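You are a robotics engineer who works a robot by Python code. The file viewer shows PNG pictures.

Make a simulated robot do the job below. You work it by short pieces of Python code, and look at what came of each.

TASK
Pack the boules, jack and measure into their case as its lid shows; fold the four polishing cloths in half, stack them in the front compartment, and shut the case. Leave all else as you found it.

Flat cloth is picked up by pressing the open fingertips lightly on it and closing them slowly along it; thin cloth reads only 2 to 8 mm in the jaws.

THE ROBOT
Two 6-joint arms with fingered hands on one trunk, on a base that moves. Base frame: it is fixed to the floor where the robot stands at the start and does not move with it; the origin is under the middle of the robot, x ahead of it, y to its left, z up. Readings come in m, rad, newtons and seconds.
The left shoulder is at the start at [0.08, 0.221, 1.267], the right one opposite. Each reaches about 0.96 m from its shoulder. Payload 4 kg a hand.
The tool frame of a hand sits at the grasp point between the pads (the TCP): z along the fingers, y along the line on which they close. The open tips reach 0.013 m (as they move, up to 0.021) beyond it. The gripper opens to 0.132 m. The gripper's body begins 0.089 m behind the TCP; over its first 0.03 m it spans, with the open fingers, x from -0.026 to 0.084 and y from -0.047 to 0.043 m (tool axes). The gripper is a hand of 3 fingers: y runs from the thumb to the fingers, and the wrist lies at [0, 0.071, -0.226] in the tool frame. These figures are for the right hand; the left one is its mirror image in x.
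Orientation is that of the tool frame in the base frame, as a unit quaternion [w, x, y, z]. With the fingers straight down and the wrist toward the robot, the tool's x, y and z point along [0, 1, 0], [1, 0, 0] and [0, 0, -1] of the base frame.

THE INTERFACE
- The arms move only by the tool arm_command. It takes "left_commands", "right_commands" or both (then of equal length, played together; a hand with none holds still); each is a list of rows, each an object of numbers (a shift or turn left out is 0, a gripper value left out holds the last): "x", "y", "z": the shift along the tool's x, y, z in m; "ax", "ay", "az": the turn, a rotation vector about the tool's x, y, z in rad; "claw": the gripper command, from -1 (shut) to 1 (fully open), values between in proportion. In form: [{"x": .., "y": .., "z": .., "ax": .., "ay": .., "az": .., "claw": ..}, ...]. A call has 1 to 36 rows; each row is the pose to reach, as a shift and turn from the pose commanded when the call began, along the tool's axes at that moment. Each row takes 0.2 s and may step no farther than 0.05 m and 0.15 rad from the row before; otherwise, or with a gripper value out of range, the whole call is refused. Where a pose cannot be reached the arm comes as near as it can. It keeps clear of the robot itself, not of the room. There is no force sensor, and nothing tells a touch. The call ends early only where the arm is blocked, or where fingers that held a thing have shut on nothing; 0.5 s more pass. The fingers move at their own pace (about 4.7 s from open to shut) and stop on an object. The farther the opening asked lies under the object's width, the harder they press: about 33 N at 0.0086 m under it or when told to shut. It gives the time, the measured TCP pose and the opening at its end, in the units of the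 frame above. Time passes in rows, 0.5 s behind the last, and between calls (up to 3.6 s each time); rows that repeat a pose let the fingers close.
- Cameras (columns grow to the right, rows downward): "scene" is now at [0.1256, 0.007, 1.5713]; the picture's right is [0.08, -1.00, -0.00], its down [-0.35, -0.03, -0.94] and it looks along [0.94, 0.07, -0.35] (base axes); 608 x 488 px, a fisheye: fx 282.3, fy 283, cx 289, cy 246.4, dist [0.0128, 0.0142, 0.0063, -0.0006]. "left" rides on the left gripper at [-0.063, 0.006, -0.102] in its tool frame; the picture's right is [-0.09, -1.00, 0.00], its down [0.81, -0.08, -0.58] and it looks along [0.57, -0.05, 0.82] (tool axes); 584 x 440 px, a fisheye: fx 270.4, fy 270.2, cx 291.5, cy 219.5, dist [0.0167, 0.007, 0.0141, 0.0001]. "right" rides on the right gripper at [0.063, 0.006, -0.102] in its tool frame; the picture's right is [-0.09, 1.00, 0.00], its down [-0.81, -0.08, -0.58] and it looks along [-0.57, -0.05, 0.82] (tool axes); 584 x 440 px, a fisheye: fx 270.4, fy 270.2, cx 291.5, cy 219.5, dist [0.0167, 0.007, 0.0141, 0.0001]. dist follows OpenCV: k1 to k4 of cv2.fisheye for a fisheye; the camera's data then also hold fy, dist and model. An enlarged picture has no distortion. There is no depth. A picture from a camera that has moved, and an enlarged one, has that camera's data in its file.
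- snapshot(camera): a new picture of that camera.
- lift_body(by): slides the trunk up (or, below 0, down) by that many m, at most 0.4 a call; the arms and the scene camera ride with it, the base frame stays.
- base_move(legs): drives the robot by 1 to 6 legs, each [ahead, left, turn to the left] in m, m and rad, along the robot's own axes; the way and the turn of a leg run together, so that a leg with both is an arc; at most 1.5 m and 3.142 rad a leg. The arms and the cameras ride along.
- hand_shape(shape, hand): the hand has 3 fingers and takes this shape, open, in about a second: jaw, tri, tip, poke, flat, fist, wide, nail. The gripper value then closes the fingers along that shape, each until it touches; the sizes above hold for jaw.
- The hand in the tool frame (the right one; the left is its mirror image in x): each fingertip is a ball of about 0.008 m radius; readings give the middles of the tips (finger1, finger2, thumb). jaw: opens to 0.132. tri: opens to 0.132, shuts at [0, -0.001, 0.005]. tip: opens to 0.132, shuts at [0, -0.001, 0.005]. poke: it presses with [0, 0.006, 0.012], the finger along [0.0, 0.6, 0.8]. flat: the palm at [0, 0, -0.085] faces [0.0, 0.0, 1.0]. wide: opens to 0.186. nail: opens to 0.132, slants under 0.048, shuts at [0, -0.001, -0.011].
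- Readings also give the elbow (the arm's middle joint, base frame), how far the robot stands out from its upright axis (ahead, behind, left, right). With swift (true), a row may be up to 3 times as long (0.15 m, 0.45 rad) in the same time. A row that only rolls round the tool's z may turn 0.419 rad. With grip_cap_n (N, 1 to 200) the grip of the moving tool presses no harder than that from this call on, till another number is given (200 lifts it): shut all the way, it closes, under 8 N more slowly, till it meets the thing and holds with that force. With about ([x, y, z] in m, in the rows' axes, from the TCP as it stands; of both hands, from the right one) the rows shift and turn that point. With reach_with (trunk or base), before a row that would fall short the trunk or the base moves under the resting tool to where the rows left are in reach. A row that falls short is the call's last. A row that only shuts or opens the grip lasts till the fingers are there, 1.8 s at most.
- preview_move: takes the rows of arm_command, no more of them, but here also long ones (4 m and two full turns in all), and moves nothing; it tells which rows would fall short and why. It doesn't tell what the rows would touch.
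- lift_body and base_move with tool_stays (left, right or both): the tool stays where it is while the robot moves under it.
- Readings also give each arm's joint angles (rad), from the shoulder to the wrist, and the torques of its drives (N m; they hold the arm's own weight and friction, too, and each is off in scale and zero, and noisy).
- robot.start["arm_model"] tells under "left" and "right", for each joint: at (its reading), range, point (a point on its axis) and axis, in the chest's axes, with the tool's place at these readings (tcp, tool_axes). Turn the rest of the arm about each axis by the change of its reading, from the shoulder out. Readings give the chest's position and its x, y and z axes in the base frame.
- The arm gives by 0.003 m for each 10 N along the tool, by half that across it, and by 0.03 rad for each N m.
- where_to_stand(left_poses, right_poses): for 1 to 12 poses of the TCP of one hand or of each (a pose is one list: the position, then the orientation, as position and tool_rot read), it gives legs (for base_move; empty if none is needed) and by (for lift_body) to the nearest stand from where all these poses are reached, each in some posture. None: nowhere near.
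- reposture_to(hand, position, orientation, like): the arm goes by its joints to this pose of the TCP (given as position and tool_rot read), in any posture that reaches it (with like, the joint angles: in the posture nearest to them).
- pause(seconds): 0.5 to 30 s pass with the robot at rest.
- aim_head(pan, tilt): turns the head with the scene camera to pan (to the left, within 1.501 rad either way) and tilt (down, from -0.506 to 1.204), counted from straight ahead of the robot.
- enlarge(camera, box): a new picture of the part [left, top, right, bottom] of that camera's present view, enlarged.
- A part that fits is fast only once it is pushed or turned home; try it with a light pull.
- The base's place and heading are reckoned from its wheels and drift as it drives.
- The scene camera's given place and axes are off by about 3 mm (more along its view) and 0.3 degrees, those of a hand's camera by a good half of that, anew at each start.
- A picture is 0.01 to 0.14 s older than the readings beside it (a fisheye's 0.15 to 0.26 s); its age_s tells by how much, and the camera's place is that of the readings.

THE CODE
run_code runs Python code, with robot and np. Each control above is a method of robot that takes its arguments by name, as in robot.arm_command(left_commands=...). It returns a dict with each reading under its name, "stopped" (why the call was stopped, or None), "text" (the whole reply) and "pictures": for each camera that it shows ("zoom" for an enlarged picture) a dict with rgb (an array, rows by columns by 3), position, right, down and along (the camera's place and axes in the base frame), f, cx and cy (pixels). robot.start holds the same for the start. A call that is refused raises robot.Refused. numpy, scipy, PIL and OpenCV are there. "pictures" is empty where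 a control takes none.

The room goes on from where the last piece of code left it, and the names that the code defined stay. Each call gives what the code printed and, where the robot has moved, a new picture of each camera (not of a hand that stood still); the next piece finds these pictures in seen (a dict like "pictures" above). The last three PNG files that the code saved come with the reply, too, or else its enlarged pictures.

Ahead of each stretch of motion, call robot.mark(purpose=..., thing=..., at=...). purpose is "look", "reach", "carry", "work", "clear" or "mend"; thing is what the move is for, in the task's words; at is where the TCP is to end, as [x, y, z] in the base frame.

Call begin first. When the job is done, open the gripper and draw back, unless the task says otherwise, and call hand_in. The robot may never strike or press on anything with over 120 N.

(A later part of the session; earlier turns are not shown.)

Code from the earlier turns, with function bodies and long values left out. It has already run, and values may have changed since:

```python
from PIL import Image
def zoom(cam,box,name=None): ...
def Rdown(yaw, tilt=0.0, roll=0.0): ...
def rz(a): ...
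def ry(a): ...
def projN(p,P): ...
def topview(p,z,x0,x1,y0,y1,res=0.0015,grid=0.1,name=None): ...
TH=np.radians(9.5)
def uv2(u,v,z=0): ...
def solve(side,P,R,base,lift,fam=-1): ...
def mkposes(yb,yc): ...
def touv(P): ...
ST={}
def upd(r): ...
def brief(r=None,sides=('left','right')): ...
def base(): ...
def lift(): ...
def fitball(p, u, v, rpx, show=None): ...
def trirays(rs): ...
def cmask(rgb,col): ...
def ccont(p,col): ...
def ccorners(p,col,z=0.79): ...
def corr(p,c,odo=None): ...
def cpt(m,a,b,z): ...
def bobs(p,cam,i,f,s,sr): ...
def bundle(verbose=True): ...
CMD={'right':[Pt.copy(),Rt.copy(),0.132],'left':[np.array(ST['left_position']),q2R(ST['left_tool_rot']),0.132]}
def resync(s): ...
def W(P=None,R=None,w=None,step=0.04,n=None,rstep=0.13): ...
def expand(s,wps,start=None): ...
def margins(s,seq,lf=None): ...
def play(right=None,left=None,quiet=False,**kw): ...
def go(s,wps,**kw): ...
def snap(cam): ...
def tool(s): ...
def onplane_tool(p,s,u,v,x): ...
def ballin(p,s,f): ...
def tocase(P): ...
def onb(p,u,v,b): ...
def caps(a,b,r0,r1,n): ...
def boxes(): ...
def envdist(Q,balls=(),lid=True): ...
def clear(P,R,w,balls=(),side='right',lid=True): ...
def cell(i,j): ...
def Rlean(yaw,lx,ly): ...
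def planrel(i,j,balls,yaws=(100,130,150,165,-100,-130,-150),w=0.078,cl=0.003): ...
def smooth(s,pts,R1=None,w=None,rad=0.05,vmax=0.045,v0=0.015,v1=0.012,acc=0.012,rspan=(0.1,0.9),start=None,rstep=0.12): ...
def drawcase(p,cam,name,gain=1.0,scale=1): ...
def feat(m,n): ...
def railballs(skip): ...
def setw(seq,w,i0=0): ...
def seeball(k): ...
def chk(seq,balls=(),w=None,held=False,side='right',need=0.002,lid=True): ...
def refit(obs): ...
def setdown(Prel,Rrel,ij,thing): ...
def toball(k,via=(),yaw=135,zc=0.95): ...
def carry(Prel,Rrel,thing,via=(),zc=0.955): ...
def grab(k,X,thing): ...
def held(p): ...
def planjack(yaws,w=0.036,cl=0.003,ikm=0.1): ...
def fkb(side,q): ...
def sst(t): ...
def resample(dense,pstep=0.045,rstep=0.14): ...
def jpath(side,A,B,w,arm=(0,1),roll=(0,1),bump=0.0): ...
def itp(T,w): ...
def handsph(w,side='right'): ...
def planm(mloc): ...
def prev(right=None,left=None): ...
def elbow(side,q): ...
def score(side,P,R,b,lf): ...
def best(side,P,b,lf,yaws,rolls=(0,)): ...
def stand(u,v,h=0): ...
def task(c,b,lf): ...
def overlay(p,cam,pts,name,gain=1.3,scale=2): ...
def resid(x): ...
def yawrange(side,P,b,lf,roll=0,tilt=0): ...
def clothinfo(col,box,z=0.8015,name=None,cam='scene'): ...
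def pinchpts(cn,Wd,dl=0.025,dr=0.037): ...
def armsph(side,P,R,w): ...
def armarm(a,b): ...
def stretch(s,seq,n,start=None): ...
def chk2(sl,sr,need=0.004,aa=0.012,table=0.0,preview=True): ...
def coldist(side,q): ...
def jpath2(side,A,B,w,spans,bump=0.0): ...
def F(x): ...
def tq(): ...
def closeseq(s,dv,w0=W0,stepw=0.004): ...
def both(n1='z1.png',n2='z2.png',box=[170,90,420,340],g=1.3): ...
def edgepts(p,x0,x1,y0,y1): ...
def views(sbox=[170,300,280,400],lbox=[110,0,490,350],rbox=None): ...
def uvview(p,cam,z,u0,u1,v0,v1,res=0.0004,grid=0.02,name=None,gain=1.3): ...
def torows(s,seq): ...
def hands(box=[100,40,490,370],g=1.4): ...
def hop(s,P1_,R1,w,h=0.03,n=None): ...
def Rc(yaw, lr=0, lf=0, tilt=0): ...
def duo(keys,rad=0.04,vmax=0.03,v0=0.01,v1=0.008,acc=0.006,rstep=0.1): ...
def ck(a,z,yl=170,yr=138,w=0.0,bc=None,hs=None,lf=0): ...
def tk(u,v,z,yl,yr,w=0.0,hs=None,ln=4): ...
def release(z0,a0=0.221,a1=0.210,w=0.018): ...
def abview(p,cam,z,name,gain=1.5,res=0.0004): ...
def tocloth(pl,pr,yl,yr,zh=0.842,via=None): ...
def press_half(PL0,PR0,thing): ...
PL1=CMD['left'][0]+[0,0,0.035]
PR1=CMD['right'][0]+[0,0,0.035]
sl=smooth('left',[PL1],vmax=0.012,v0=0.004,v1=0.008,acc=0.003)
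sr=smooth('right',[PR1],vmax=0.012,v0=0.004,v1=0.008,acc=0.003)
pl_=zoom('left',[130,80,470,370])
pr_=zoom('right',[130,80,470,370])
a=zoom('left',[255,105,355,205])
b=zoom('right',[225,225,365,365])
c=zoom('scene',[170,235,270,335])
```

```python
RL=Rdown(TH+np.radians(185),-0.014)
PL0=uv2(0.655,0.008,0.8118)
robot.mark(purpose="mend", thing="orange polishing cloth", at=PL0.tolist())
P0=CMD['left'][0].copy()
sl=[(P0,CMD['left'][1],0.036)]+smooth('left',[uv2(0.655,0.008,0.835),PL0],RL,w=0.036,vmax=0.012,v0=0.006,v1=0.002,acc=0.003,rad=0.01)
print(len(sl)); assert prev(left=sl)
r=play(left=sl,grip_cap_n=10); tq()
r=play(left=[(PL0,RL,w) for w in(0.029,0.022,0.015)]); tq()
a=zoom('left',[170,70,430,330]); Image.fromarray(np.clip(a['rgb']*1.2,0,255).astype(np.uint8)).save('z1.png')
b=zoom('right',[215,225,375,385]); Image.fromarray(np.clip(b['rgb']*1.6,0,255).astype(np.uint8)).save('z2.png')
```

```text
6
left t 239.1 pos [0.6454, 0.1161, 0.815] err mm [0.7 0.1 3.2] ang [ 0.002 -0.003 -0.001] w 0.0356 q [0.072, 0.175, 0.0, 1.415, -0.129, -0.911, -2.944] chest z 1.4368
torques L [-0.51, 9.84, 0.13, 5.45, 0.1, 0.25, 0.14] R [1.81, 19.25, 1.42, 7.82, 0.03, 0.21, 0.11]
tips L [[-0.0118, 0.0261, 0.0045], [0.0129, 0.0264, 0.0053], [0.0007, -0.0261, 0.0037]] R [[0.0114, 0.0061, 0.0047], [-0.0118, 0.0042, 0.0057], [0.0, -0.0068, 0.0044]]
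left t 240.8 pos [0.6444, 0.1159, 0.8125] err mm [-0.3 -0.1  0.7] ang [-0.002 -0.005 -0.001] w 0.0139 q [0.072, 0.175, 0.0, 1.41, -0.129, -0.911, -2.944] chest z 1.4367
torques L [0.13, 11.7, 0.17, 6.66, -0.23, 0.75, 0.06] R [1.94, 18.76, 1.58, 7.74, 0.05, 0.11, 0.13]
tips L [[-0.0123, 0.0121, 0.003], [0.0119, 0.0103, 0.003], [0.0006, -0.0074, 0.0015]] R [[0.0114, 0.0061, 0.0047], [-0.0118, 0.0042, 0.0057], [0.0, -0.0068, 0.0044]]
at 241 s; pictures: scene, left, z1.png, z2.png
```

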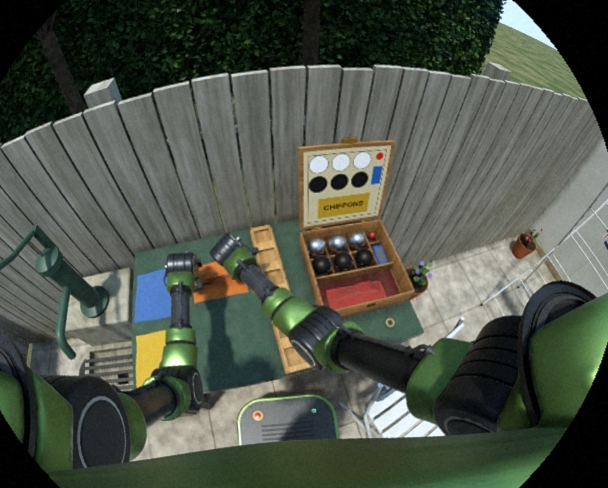

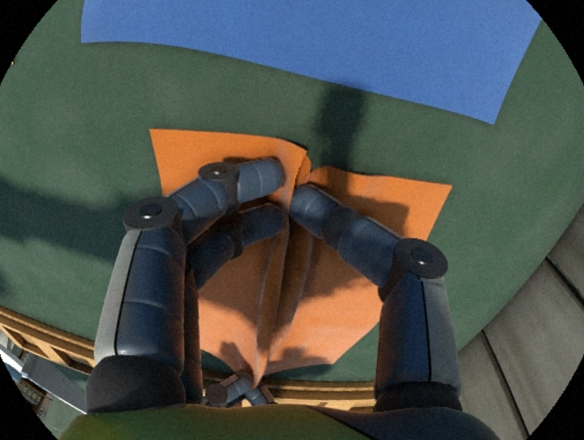

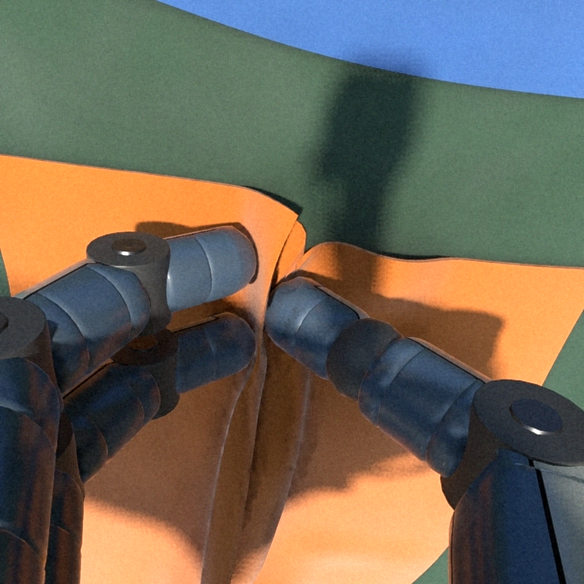

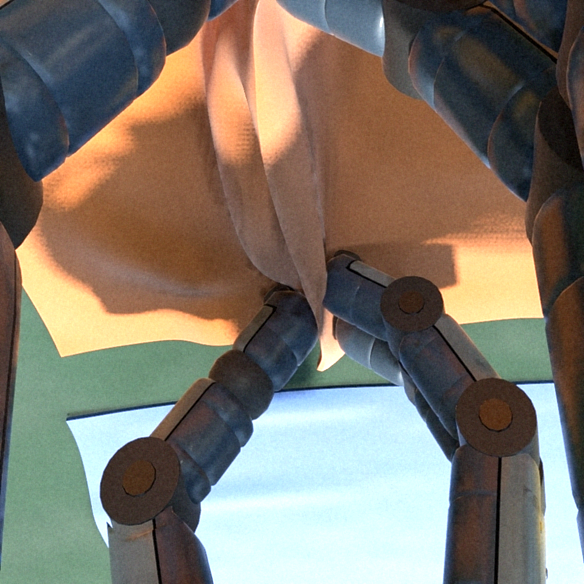

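```python
r=play(left=[(PL0,RL,0.0),(PL0,RL,0.0)]); tq()
PL1=uv2(0.655,0.008,0.8475)
robot.mark(purpose="carry", thing="orange polishing cloth", at=PL1.tolist())
try:
    r=play(left=smooth('left',[PL1],vmax=0.012,v0=0.004,v1=0.008,acc=0.003))
finally:
    tq(); hands()
```

```text
left t 242.4 pos [0.6442, 0.1158, 0.8132] err mm [-0.5 -0.2  1.4] ang [-0.002 -0.005 -0.001] w 0.0078 q [0.072, 0.175, 0.0, 1.41, -0.129, -0.913, -2.944] chest z 1.4367
torques L [0.43, 11.42, 0.27, 6.55, -0.19, 0.71, -0.01] R [2.23, 19.33, 1.41, 8.1, -0.02, 0.07, 0.08]
tips L [[-0.0123, 0.0083, 0.0037], [0.0122, 0.0075, 0.0045], [0.0001, -0.0053, 0.0013]] R [[0.0114, 0.0061, 0.0047], [-0.0118, 0.0042, 0.0057], [0.0, -0.0068, 0.0044]]
left t 244.0 pos [0.6449, 0.1155, 0.8473] err mm [ 0.2 -0.5 -0.2] ang [-0.002 -0.005 -0.001] w 0.0063 q [0.07, 0.169, 0.0, 1.517, -0.12, -1.012, -2.958] chest z 1.4367
torques L [0.05, 12.31, 0.16, 7.91, -0.09, 0.4, 0.0] R [1.71, 18.34, 1.44, 8.27, 0.08, 0.06, 0.1]
tips L [[-0.0117, 0.0083, 0.0026], [0.0128, 0.0084, 0.003], [0.0001, -0.0053, 0.0013]] R [[0.0114, 0.0061, 0.0047], [-0.0118, 0.0042, 0.0057], [0.0, -0.0068, 0.0044]]
at 244 s; pictures: scene, left, z1.png, z2.png
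```

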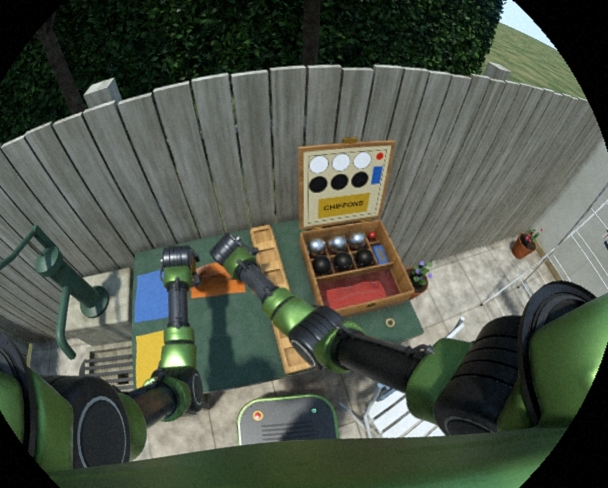

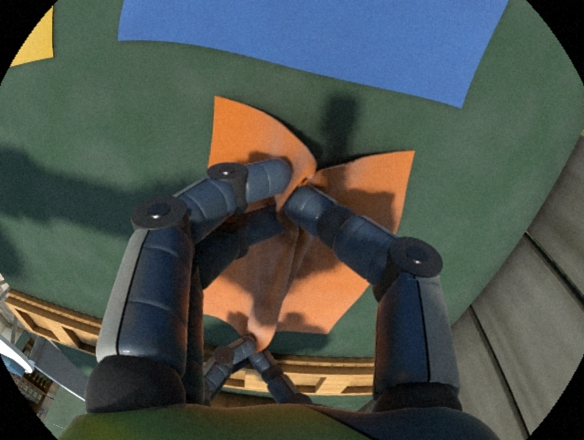

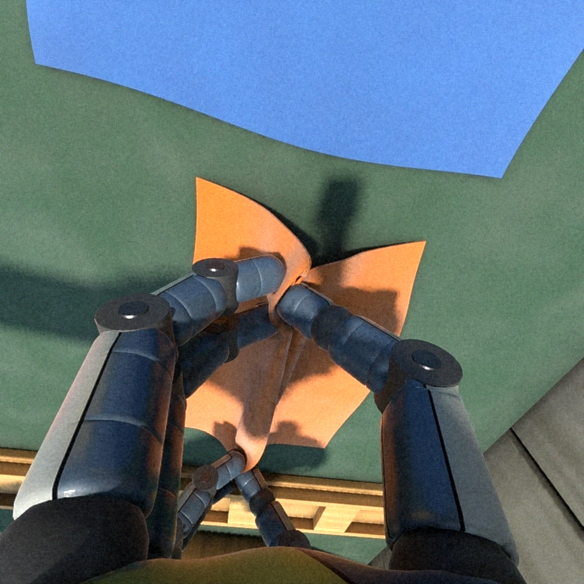

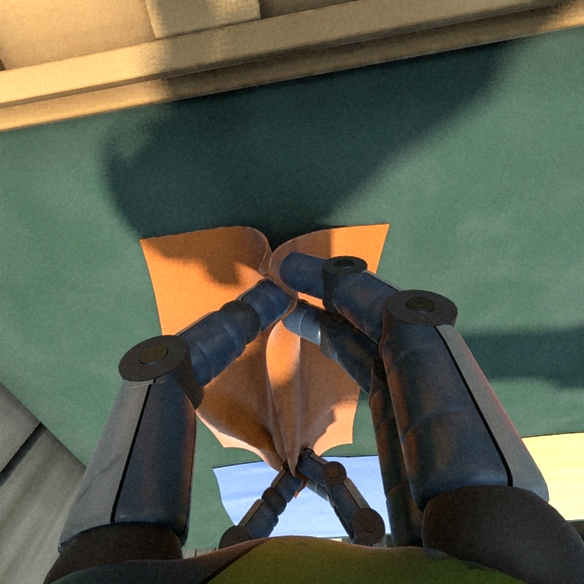

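```python
HS=0.0755
CMD['left'][2]=0.0; CMD['right'][2]=0.0
keys=[tk(0.645,-0.068,0.925,186,176,ln=2), tk(0.385,-0.25,0.935,176,152,ln=6), ck(0.347,0.938,170,129)]
sl,sr=duo(keys,vmax=0.035,v0=0.01,v1=0.008,acc=0.006); print(len(sl))
chk2(sl,sr)
print(np.round(margins('left',sl),2)); print(np.round(margins('right',sr),2))
robot.mark(purpose="carry", thing="orange polishing cloth", at=sr[-1][0].tolist())
r=play(left=sl,right=sr); hands()
Image.fromarray(np.clip(zoom('scene',[270,230,430,390])['rgb']*1.3,0,255).astype(np.uint8)).save('z3.png')
```

```text
22
rows 22  min clearance 0.0452 (row 17.5)  ik margin 0.03
rows 22  min clearance 0.0425 (row 12.5)  ik margin 0.18
arm-arm 0.024 (row 21) lowest 0.8475
[0.03 0.03 0.03 0.05 0.08 0.12 0.16 0.22 0.28 0.36 0.33 0.31 0.33 0.38 0.45 0.52 0.56 0.57 0.57 0.58 0.59 0.6 ]
[0.52 0.5  0.49 0.49 0.51 0.53 0.55 0.58 0.59 0.52 0.43 0.35 0.3  0.28 0.27 0.27 0.29 0.29 0.24 0.21 0.19 0.18]
right t 248.9 pos [0.4662, -0.5289, 0.9375] err mm [-1.1 -2.2 -0.5] ang [ 0.003  0.001 -0.003] w 0.0 q [0.456, -0.178, 0.0, 2.18, -0.096, -1.41, -2.833] chest z 1.4367
left t 248.9 pos [0.4457, -0.3801, 0.9373] err mm [-2.1 -3.2 -0.7] ang [-0.001  0.001 -0.   ] w 0.006 q [-1.068, 0.25, 0.0, 1.658, -0.548, -1.412, -2.108] chest z 1.4367
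at 249 s; pictures: scene, right, left, z1.png, z2.png, z3.png
```

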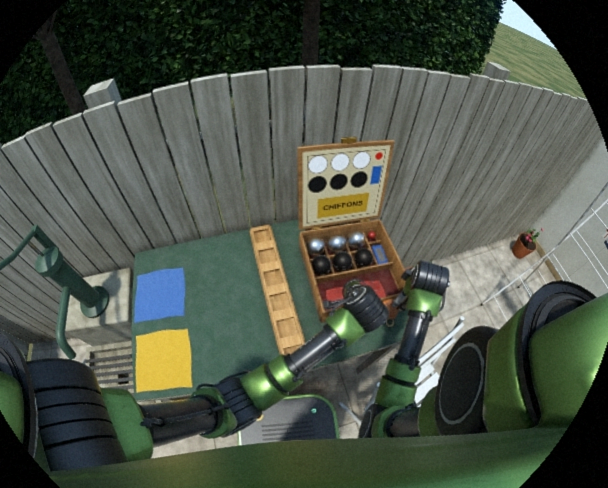

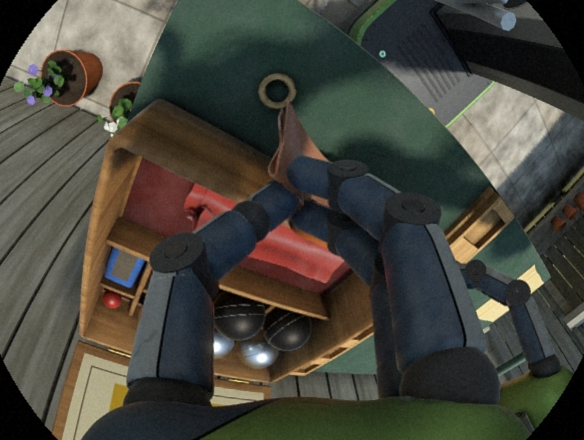

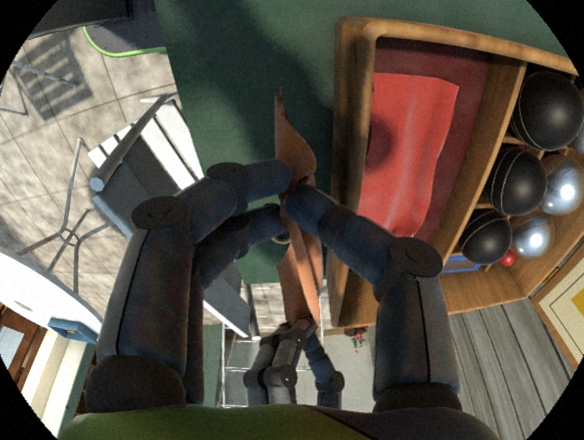

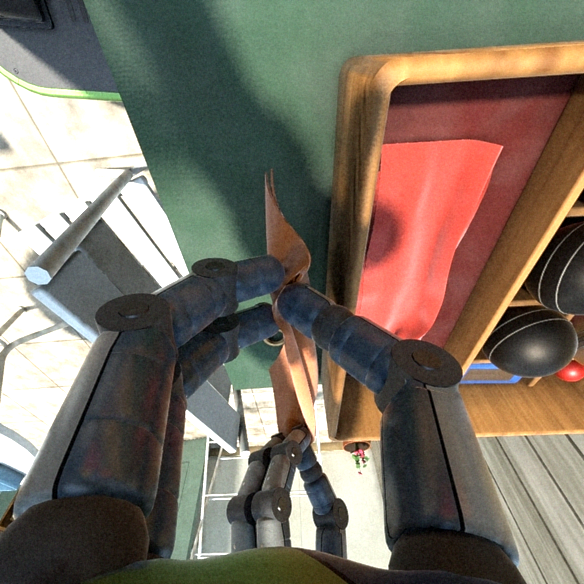

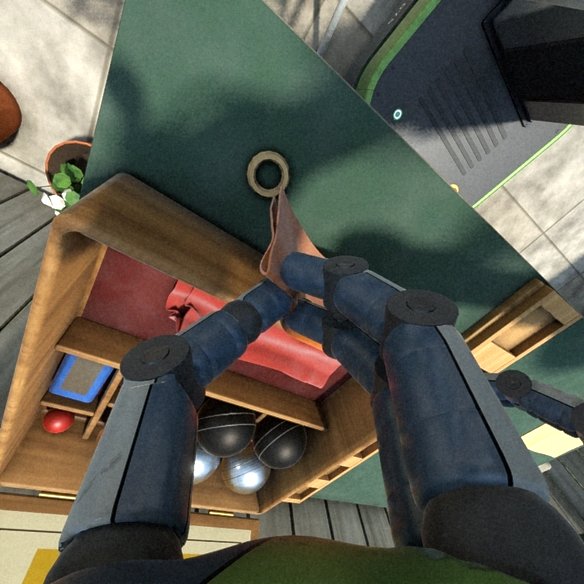

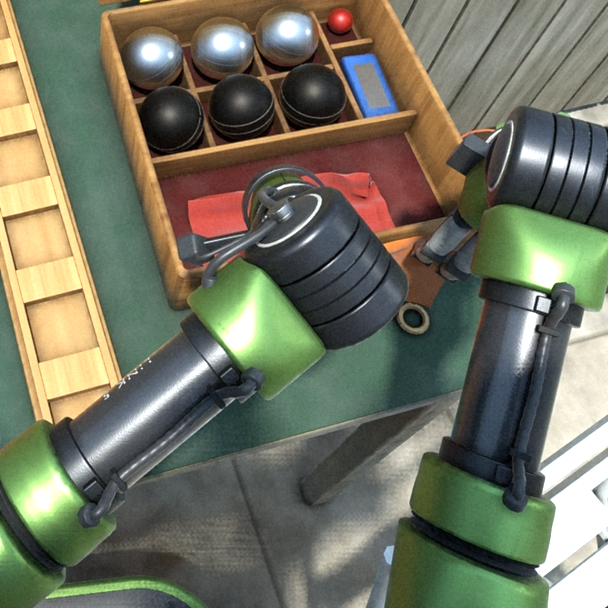

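```python
BC=0.141
sl,sr=duo([ck(0.283,0.917,170,136),ck(0.259,0.872,170,139),ck(0.243,0.847,170,141),ck(0.221,0.833,170,142)],vmax=0.014,v0=0.008,v1=0.005,acc=0.003)
chk2(sl,sr,need=0.002)
robot.mark(purpose="carry", thing="orange polishing cloth", at=sr[-1][0].tolist())
r=play(left=sl,right=sr); hands(); tq()
```

```text
rows 14  min clearance 0.0085 (row 9.0)  ik margin 0.62
rows 14  min clearance 0.0087 (row 7.0)  ik margin 0.09
arm-arm 0.026 (row 0) lowest 0.8182
right t 253.3 pos [0.5923, -0.5131, 0.8326] err mm [-0.4  0.2 -0.4] ang [ 0.004 -0.002  0.002] w 0.0 q [0.33, 0.061, 0.0, 1.616, -0.031, -1.052, -2.897] chest z 1.4367
left t 253.3 pos [0.573, -0.3637, 0.8315] err mm [-0.1 -0.1 -1.5] ang [-0.004 -0.002 -0.   ] w 0.006 q [-0.845, 0.422, 0.0, 1.098, -0.517, -0.967, -2.105] chest z 1.4367
torques L [1.07, 14.83, 0.18, 7.37, -0.46, 0.11, -0.11] R [2.26, 10.43, 1.67, 8.88, -0.05, 0.33, 0.11]
tips L [[-0.0117, 0.0083, 0.0026], [0.0121, 0.0081, 0.0031], [0.0002, -0.0059, 0.0016]] R [[0.0114, 0.0061, 0.0047], [-0.0124, 0.0054, 0.0063], [-0.0002, -0.0066, 0.0045]]
at 253 s; pictures: scene, right, left, z1.png, z2.png
```

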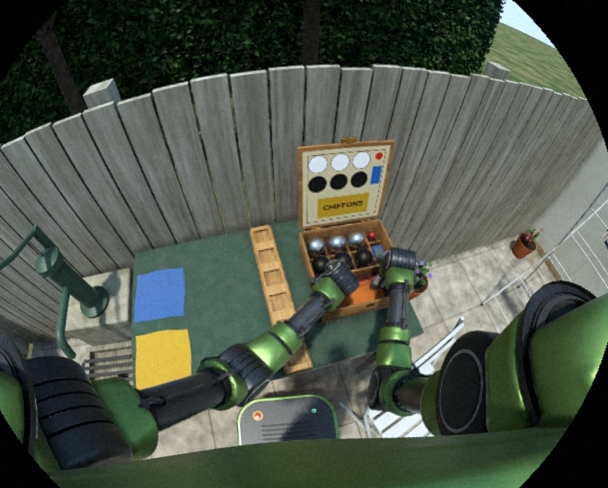

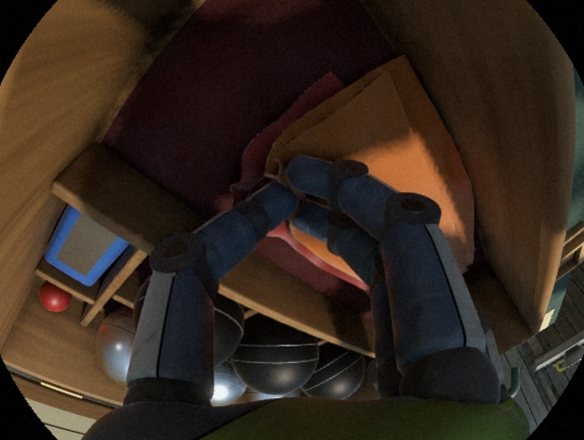

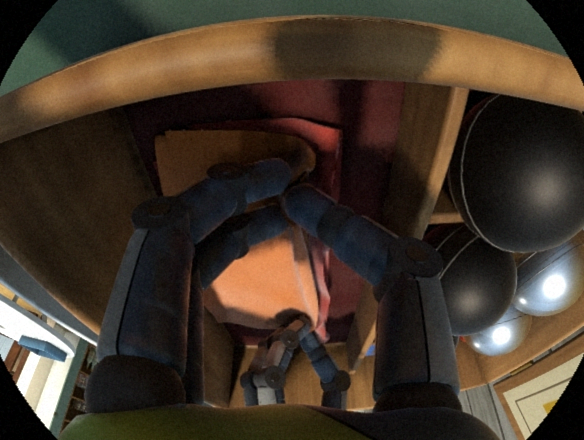

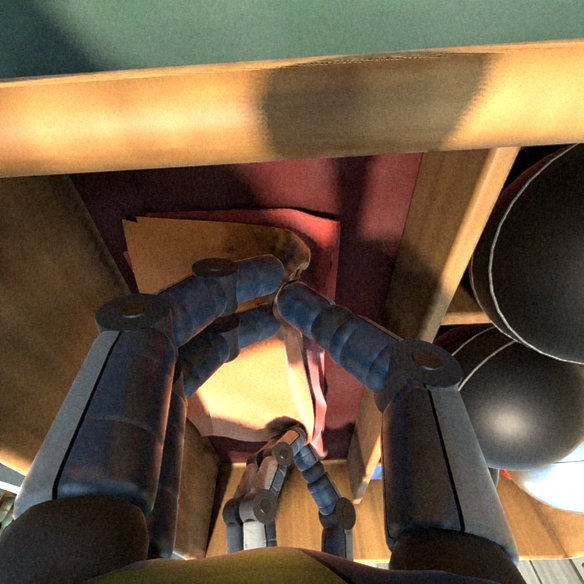

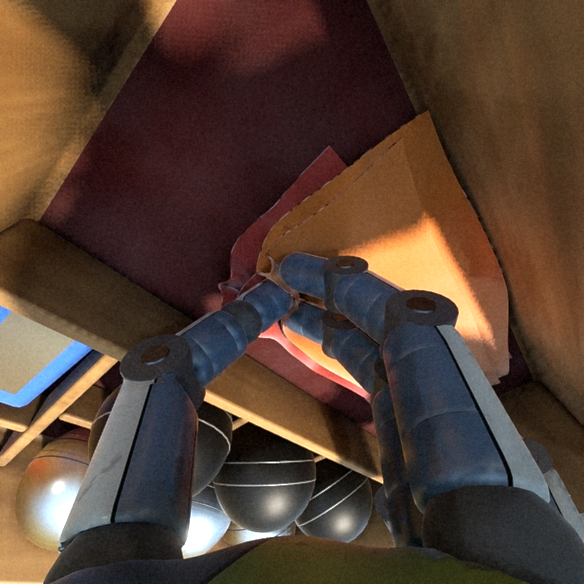

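```python
abview(snap('right'),'r',0.813,'z1.png',gain=2.0); abview(snap('left'),'l',0.813,'z2.png',gain=2.0)
```

```text
at 253 s; pictures: z1.png, z2.png
```

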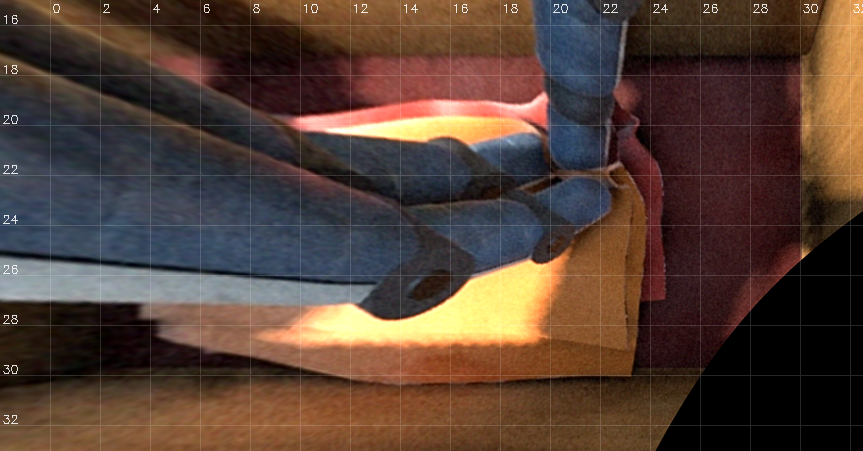

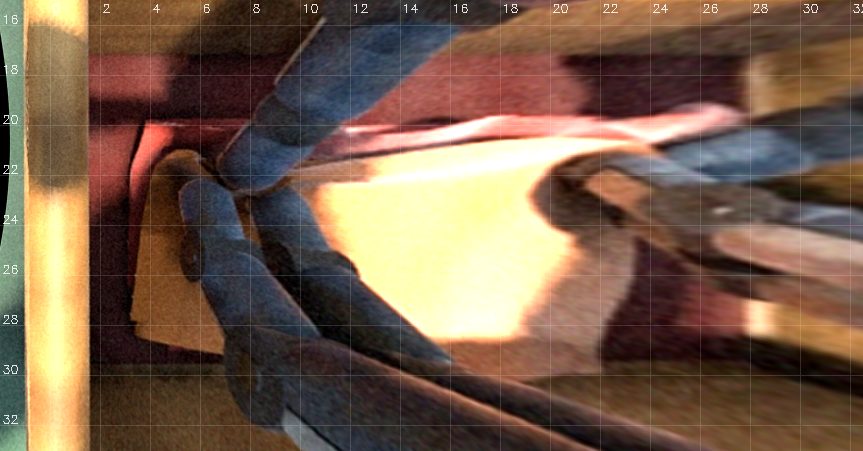

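```python
print(base(),lift(),touv(np.r_[base()[:2],0]),ST['stands out'])
cy,Wy=clothinfo('yellow',[120,315,210,405],name='z1.png')
cb,Wb=clothinfo('blue',[115,250,205,340],name='z2.png')
py=pinchpts(cy,Wy,0.024,0.024); pb=pinchpts(cb,Wb,0.024,0.024); print(py,pb)
for ub,vb,h in[(0.0,0.03,-8),(0.0,0.06,-8),(0.01,0.0,-8),(0.03,0.03,0)]:
    b=stand(ub,vb,h); out=[]
    for p in(py,pb):
        for yl in(183,188):
            q,m=solve('left',uv2(*p[0],0.8118),Rdown(TH+np.radians(yl),-0.012),b,lift()); out.append('L%d %.2f'%(yl,m))
        q,m=solve('right',uv2(*p[1],0.8118),Rdown(TH+np.radians(178),-0.012),b,lift()); out.append('R %.2f q4 %s'%(m,None if q is None else round(q[3],2)))
    print(ub,vb,h,out)
```

```text
[0.062, -0.1697, 0.024] 0.16980000000000017 [ 0.0331 -0.1776  0.    ] [0.57, 0.29, 0.32, 0.45]
yellow {'FL': [0.4986, 0.2613], 'FR': [0.4943, 0.0661], 'NR': [0.3357, 0.0676], 'NL': [0.3156, 0.2657]}
blue {'FL': [0.7501, 0.2625], 'FR': [0.7451, 0.0666], 'NR': [0.5479, 0.0714], 'NL': [0.5515, 0.2683]}
s 0.0743 mid offset -0.002
s -0.0802 mid offset 0.0009
s 0.0753 mid offset 0.0021
s -0.0801 mid offset 0.0013
(array([0.4071, 0.2393]), array([0.4147, 0.085 ]), np.float64(0.04000997171026399)) (array([0.6514, 0.2425]), array([0.6476, 0.0871]), np.float64(-0.022053729621068507))
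0.0 0.03 -8 ['L183 -0.06', 'L188 0.08', 'R 0.77 q4 1.51', 'L183 -0.07', 'L188 0.06', 'R -9.00 q4 None']
0.0 0.06 -8 ['L183 0.11', 'L188 0.25', 'R 0.72 q4 1.57', 'L183 0.01', 'L188 0.14', 'R 0.48 q4 0.51']
0.01 0.0 -8 ['L183 -0.04', 'L188 -0.09', 'R 0.84 q4 1.46', 'L183 -0.12', 'L188 -0.03', 'R -9.00 q4 None']
0.03 0.03 0 ['L183 0.01', 'L188 0.16', 'R 0.80 q4 1.66', 'L183 -0.04', 'L188 0.09', 'R 0.64 q4 0.92']
at 253 s; pictures: z1.png, z2.png
```

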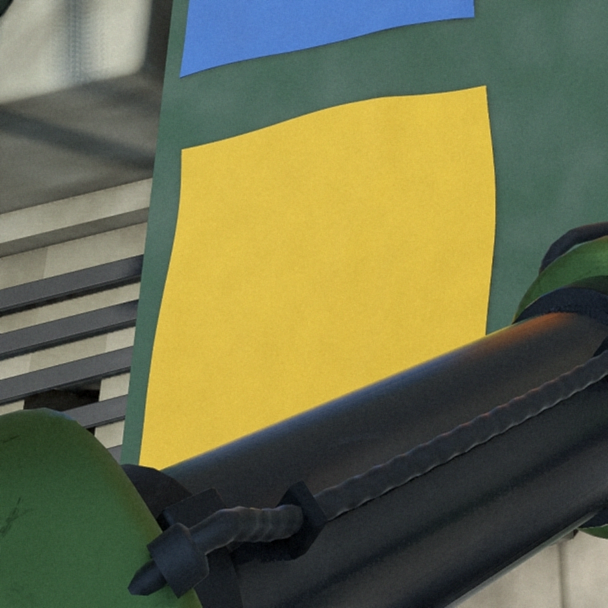

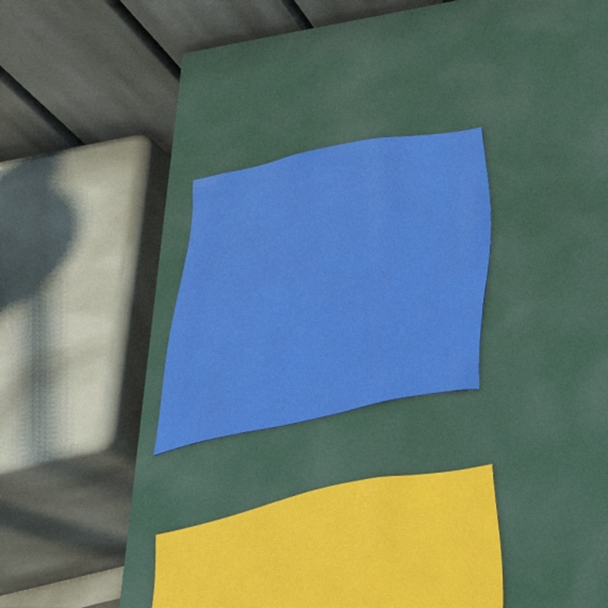

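```python
def legto(b0,b1):
    th=b1[2]-b0[2]; d=rz(-b0[2])[:2,:2]@(np.array(b1[:2])-np.array(b0[:2]))
    if abs(th)<1e-6: return [d[0],d[1],0.0]
    A=np.array([[np.sin(th),-(1-np.cos(th))],[1-np.cos(th),np.sin(th)]])/th; x=np.linalg.solve(A,d); return [float(x[0]),float(x[1]),float(th)]
def ride(P,R,b_from,b_to):
    Q=rz(b_to[2]-b_from[2]); return Q@(np.array(P)-np.r_[b_from[:2],0])+np.r_[b_to[:2],0], Q@R
BCASE=tuple(base()); BLEFT=stand(0.028,0.04,0); print(legto(BCASE,BLEFT))
W0=0.058; TILT=-0.014
RL=Rdown(TH+np.radians(186),TILT); RR=Rdown(TH+np.radians(178),TILT)
pl,pr=np.array([0.398,0.239]),np.array([0.395,0.087])
hl=ride(uv2(*pl,0.875),RL,BLEFT,BCASE); hr=ride(uv2(*pr,0.875),RR,BLEFT,BCASE); print(touv(hl[0]),touv(hr[0]))
s1l,s1r=duo([ck(0.215,0.832,170,142)],vmax=0.004,v0=0.003,v1=0.003)
old={s:list(CMD[s]) for s in CMD}; CMD['left']=list(s1l[-1]); CMD['right']=list(s1r[-1])
s2l,s2r=release(0.832,a0=0.215,a1=0.208)
CMD['left']=list(s2l[-1]); CMD['right']=list(s2r[-1])
s3l,s3r=duo([ck(0.232,0.937,170,136,W0),tk(0.43,-0.28,0.935,177,153,W0,ln=6),(hl[0]+[0,-0.02,0.04],hr[0]+[0,-0.02,0.04],hl[1],hr[1],W0),(hl[0],hr[0],hl[1],hr[1],W0)],vmax=0.045,v0=0.014,v1=0.012,acc=0.01,rad=0.05)
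CMD.update(old)
print(len(s1l),len(s2l),len(s3l))
chk2(s1l+s2l+s3l,s1r+s2r+s3r,need=0.001,preview=True)
print(np.round(margins('left',s3l),2),np.round(margins('right',s3r),2))
```

```text
[-0.02056143192953216, 0.21687632072449678, 0.14180627893946132]
[ 0.4276 -0.0329  0.875 ] [ 0.4031 -0.1829  0.875 ]
2 8 13
rows 23  min clearance 0.0053 (row 3.0)  ik margin 0.12
rows 23  min clearance 0.0076 (row 3.0)  ik margin 0.10
arm-arm 0.033 (row 21) lowest 0.8170
[0.75 0.71 0.68 0.65 0.63 0.53 0.44 0.38 0.34 0.31 0.21 0.15 0.12] [0.2  0.21 0.25 0.3  0.36 0.41 0.39 0.4  0.44 0.48 0.55 0.61 0.63]
at 253 s; pictures: scene
```

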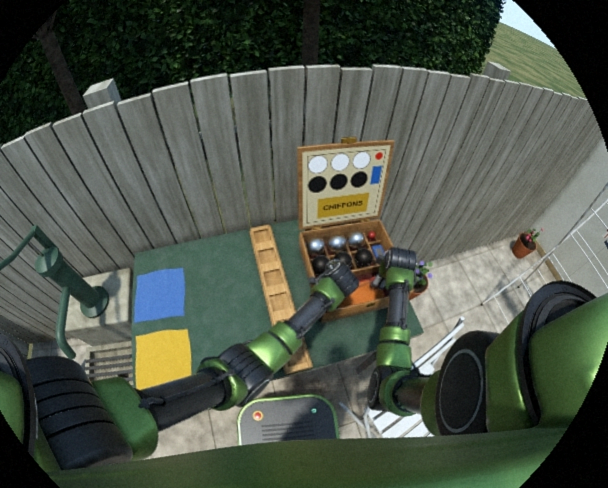

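```python
robot.mark(purpose="clear", thing="orange polishing cloth", at=s2r[-1][0].tolist())
r=play(left=s1l+s2l,right=s1r+s2r)
abview(snap('right'),'r',0.814,'z1.png',gain=1.8); abview(snap('left'),'l',0.814,'z2.png',gain=1.8)
Image.fromarray(np.clip(zoom('left',[100,40,490,370])['rgb']*1.6,0,255).astype(np.uint8)).save('z3.png')
```

```text
right t 256.4 pos [0.5914, -0.5135, 0.9144] err mm [-0.3 -0.  -0.6] ang [-0.004 -0.002 -0.003] w 0.0185 q [0.323, 0.089, 0.0, 1.824, -0.072, -1.306, -2.838] chest z 1.4367
left t 256.4 pos [0.5713, -0.3636, 0.9134] err mm [-0.8  0.1 -1.6] ang [-0.002 -0.003 -0.   ] w 0.0177 q [-0.846, 0.408, 0.0, 1.358, -0.456, -1.187, -2.234] chest z 1.4367
at 256 s; pictures: scene, right, left, z1.png, z2.png, z3.png
```

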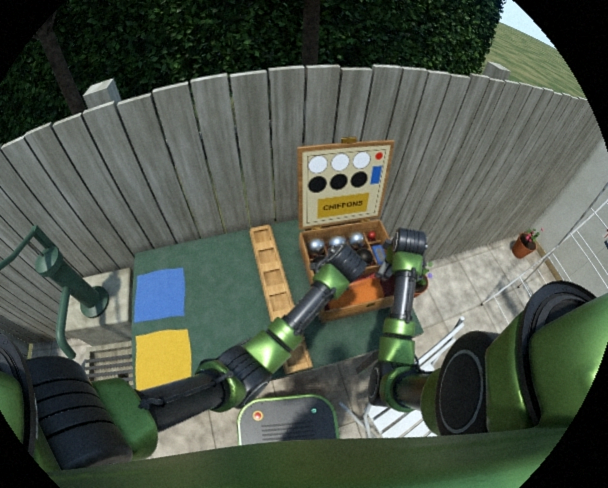

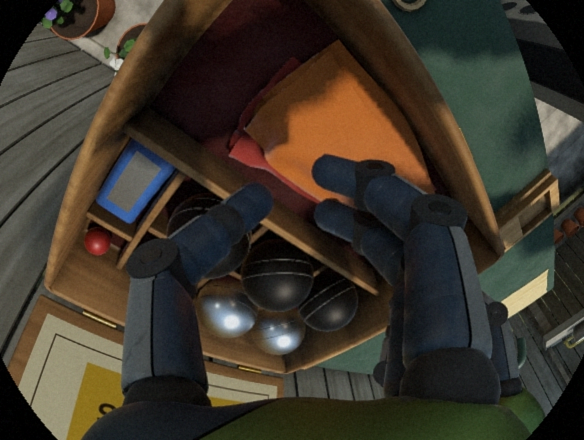

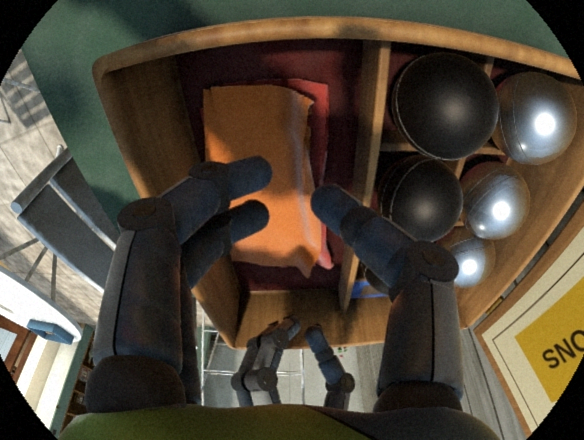

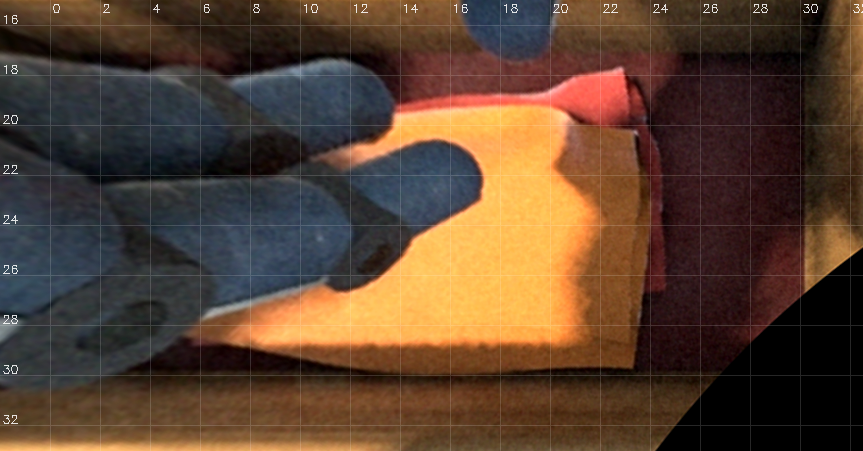

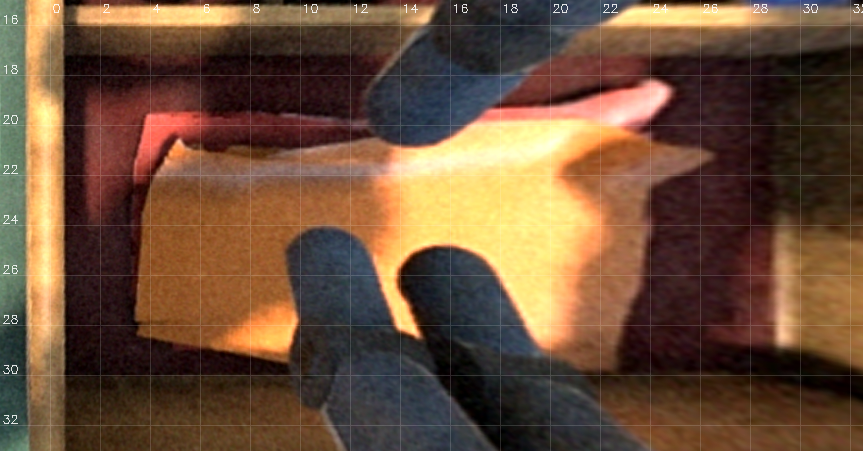

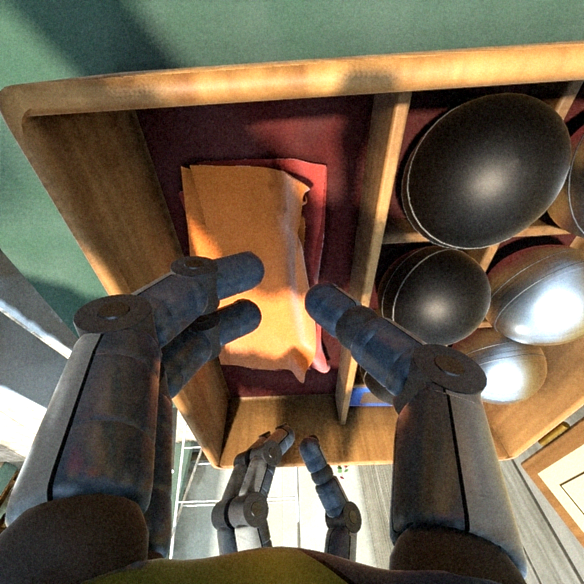

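```python
robot.mark(purpose="reach", thing="yellow polishing cloth", at=uv2(*pr,0.875).tolist())
r=play(left=s3l,right=s3r)
Image.fromarray(np.clip(zoom('scene',[290,230,420,330])['rgb']*1.3,0,255).astype(np.uint8)).save('z3.png')
LEG=legto(base(),BLEFT)
r=upd(robot.base_move(legs=[LEG])); print(r['stopped'],base(),BLEFT,lift()); resync('left'); resync('right')
print(touv(CMD['left'][0]),touv(CMD['right'][0]))
uvview(snap('left'),'l',0.8015,0.27,0.53,0.03,0.30,name='z1.png'); uvview(snap('right'),'r',0.8015,0.27,0.53,0.03,0.30,name='z2.png')
```

```text
right t 260.5 pos [0.4278, -0.1142, 0.8745] err mm [ 0.  -0.3 -0.5] ang [-0.002 -0.004  0.   ] w 0.0569 q [-0.881, -0.087, 0.0, 1.89, -0.536, -1.372, -2.232] chest z 1.4367
left t 260.5 pos [0.4275, 0.0386, 0.8748] err mm [ 0.4  0.5 -0.2] ang [ 0.    -0.007  0.001] w 0.0573 q [-0.138, -0.415, 0.0, 2.166, -0.175, -1.087, -2.876] chest z 1.4367
None [0.0209, 0.0448, 0.155] (np.float64(0.021014092608615375), np.float64(0.04407275702558823), np.float64(0.16580627893946132)) 0.16980000000000017
[0.4007 0.24   0.8749] [0.3962 0.0879 0.875 ]
at 263 s; pictures: scene, right, left, z3.png, z1.png, z2.png
```

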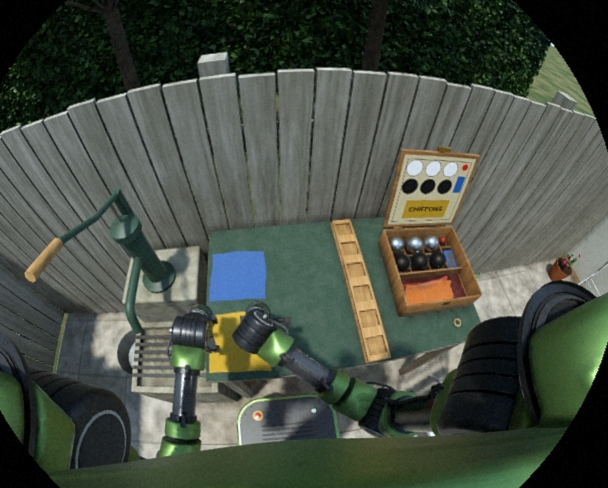

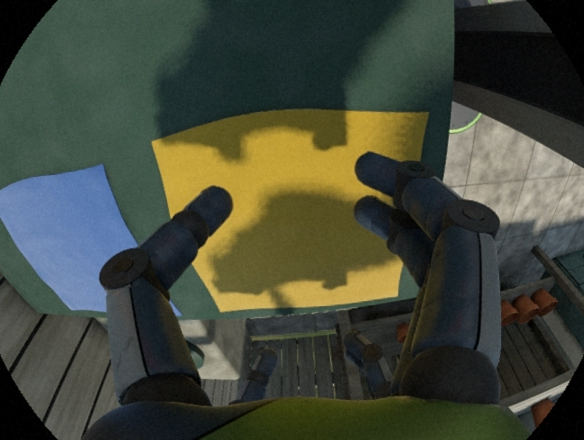

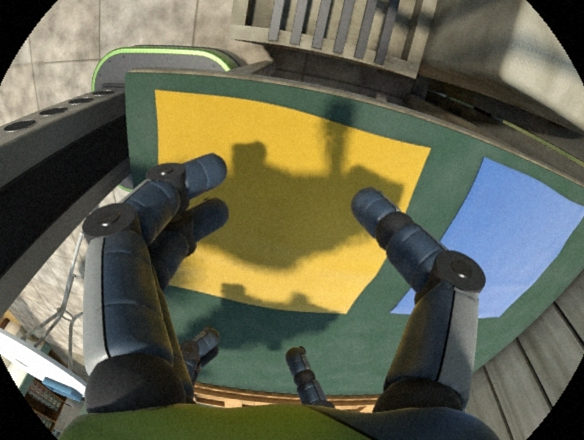

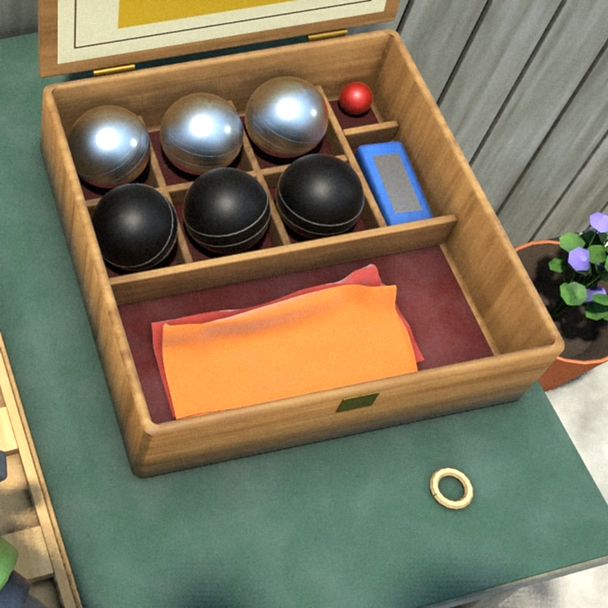

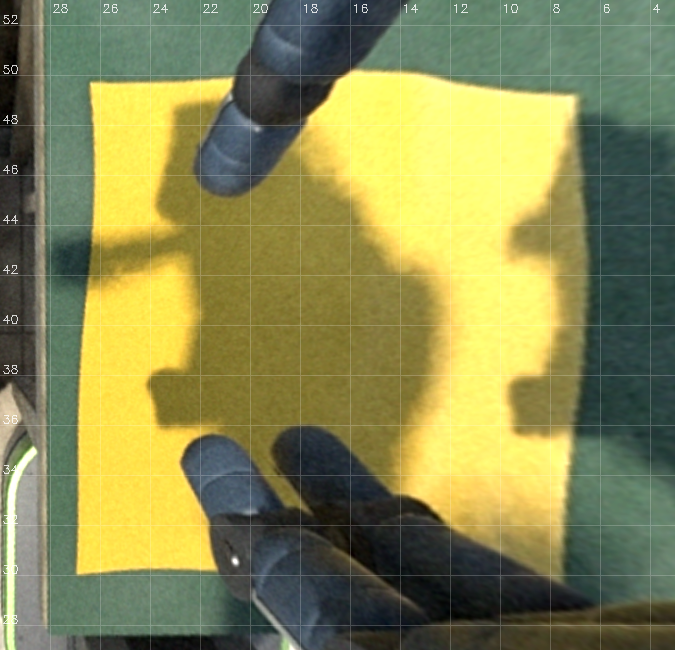

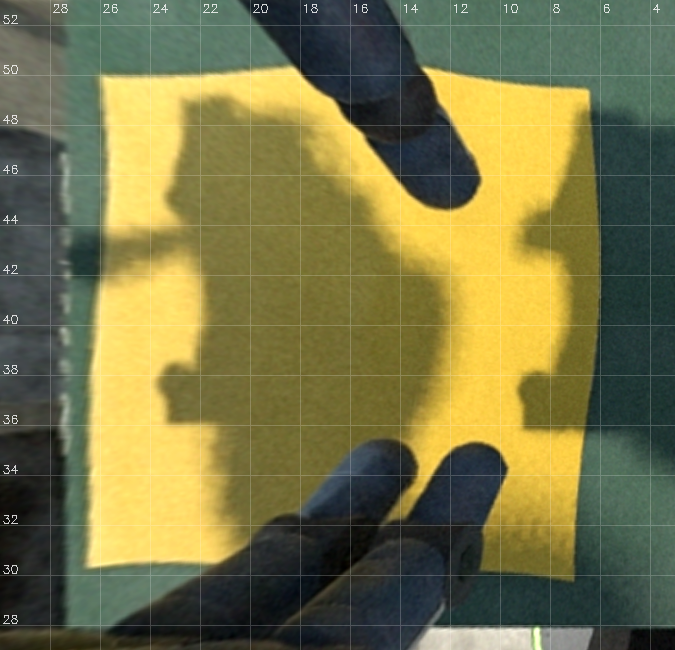

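```python
def press_half(PL0,PR0,thing,ws=(0.050,0.042,0.034,0.026,0.019)):
    robot.mark(purpose="reach", thing=thing, at=PR0.tolist())
    sl,sr=duo([(PL0+[0,0,0.02],PR0+[0,0,0.02],RL,RR,W0),(PL0,PR0,RL,RR,W0)],vmax=0.018,v0=0.008,v1=0.002,acc=0.003,rad=0.015)
    assert prev(right=sr,left=sl)
    r=play(left=sl,right=sr,grip_cap_n=10); tq()
    robot.mark(purpose="work", thing=thing, at=PR0.tolist())
    r=play(left=[(PL0,RL,w) for w in ws],right=[(PR0,RR,w) for w in ws]); tq(); hands([150,80,440,370],1.1)
PL0=uv2(0.400,0.242,0.8115); PR0=uv2(0.398,0.088,0.8115)
press_half(PL0,PR0,"yellow polishing cloth")
```

```text
right t 264.8 pos [0.3783, 0.1516, 0.815] err mm [ 0.3 -0.9  3.5] ang [ 0.004 -0.002 -0.001] w 0.057 q [-0.88, -0.089, 0.0, 1.716, -0.562, -1.215, -2.145] chest z 1.4369
left t 264.8 pos [0.3547, 0.3036, 0.8148] err mm [ 0.1 -1.1  3.3] ang [ 0.005 -0.006 -0.001] w 0.0574 q [-0.133, -0.415, 0.0, 1.988, -0.199, -0.908, -2.833] chest z 1.4369
torques L [-0.67, -0.51, 0.16, 4.74, 0.53, 0.03, 0.23] R [1.09, 6.53, 1.89, 5.1, 0.73, 0.15, 0.37]
tips L [[-0.0124, 0.0364, 0.0051], [0.0124, 0.0379, 0.0048], [0.0006, -0.0384, 0.0039]] R [[0.0127, 0.0362, 0.0051], [-0.0123, 0.0357, 0.0054], [-0.0001, -0.0367, 0.0043]]
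right t 267.0 pos [0.3765, 0.1515, 0.8139] err mm [-1.5 -1.   2.4] ang [-0.006 -0.001  0.002] w 0.0181 q [-0.878, -0.087, 0.0, 1.714, -0.553, -1.22, -2.147] chest z 1.4367
left t 267.0 pos [0.3538, 0.3034, 0.813] err mm [-0.8 -1.3  1.5] ang [ 0.003 -0.002  0.002] w 0.0156 q [-0.129, -0.417, 0.0, 1.984, -0.194, -0.906, -2.834] chest z 1.4367
torques L [0.44, 1.15, 0.26, 7.11, -0.17, 0.71, -0.01] R [3.12, 6.51, 1.49, 6.43, -0.49, 0.27, 0.14]
tips L [[-0.0125, 0.0123, 0.0029], [0.0112, 0.0116, 0.0018], [-0.0002, -0.0099, 0.0008]] R [[0.0116, 0.0173, 0.0041], [-0.012, 0.0115, 0.003], [0.0005, -0.0096, 0.001]]
at 267 s; pictures: scene, right, left, z1.png, z2.png
```

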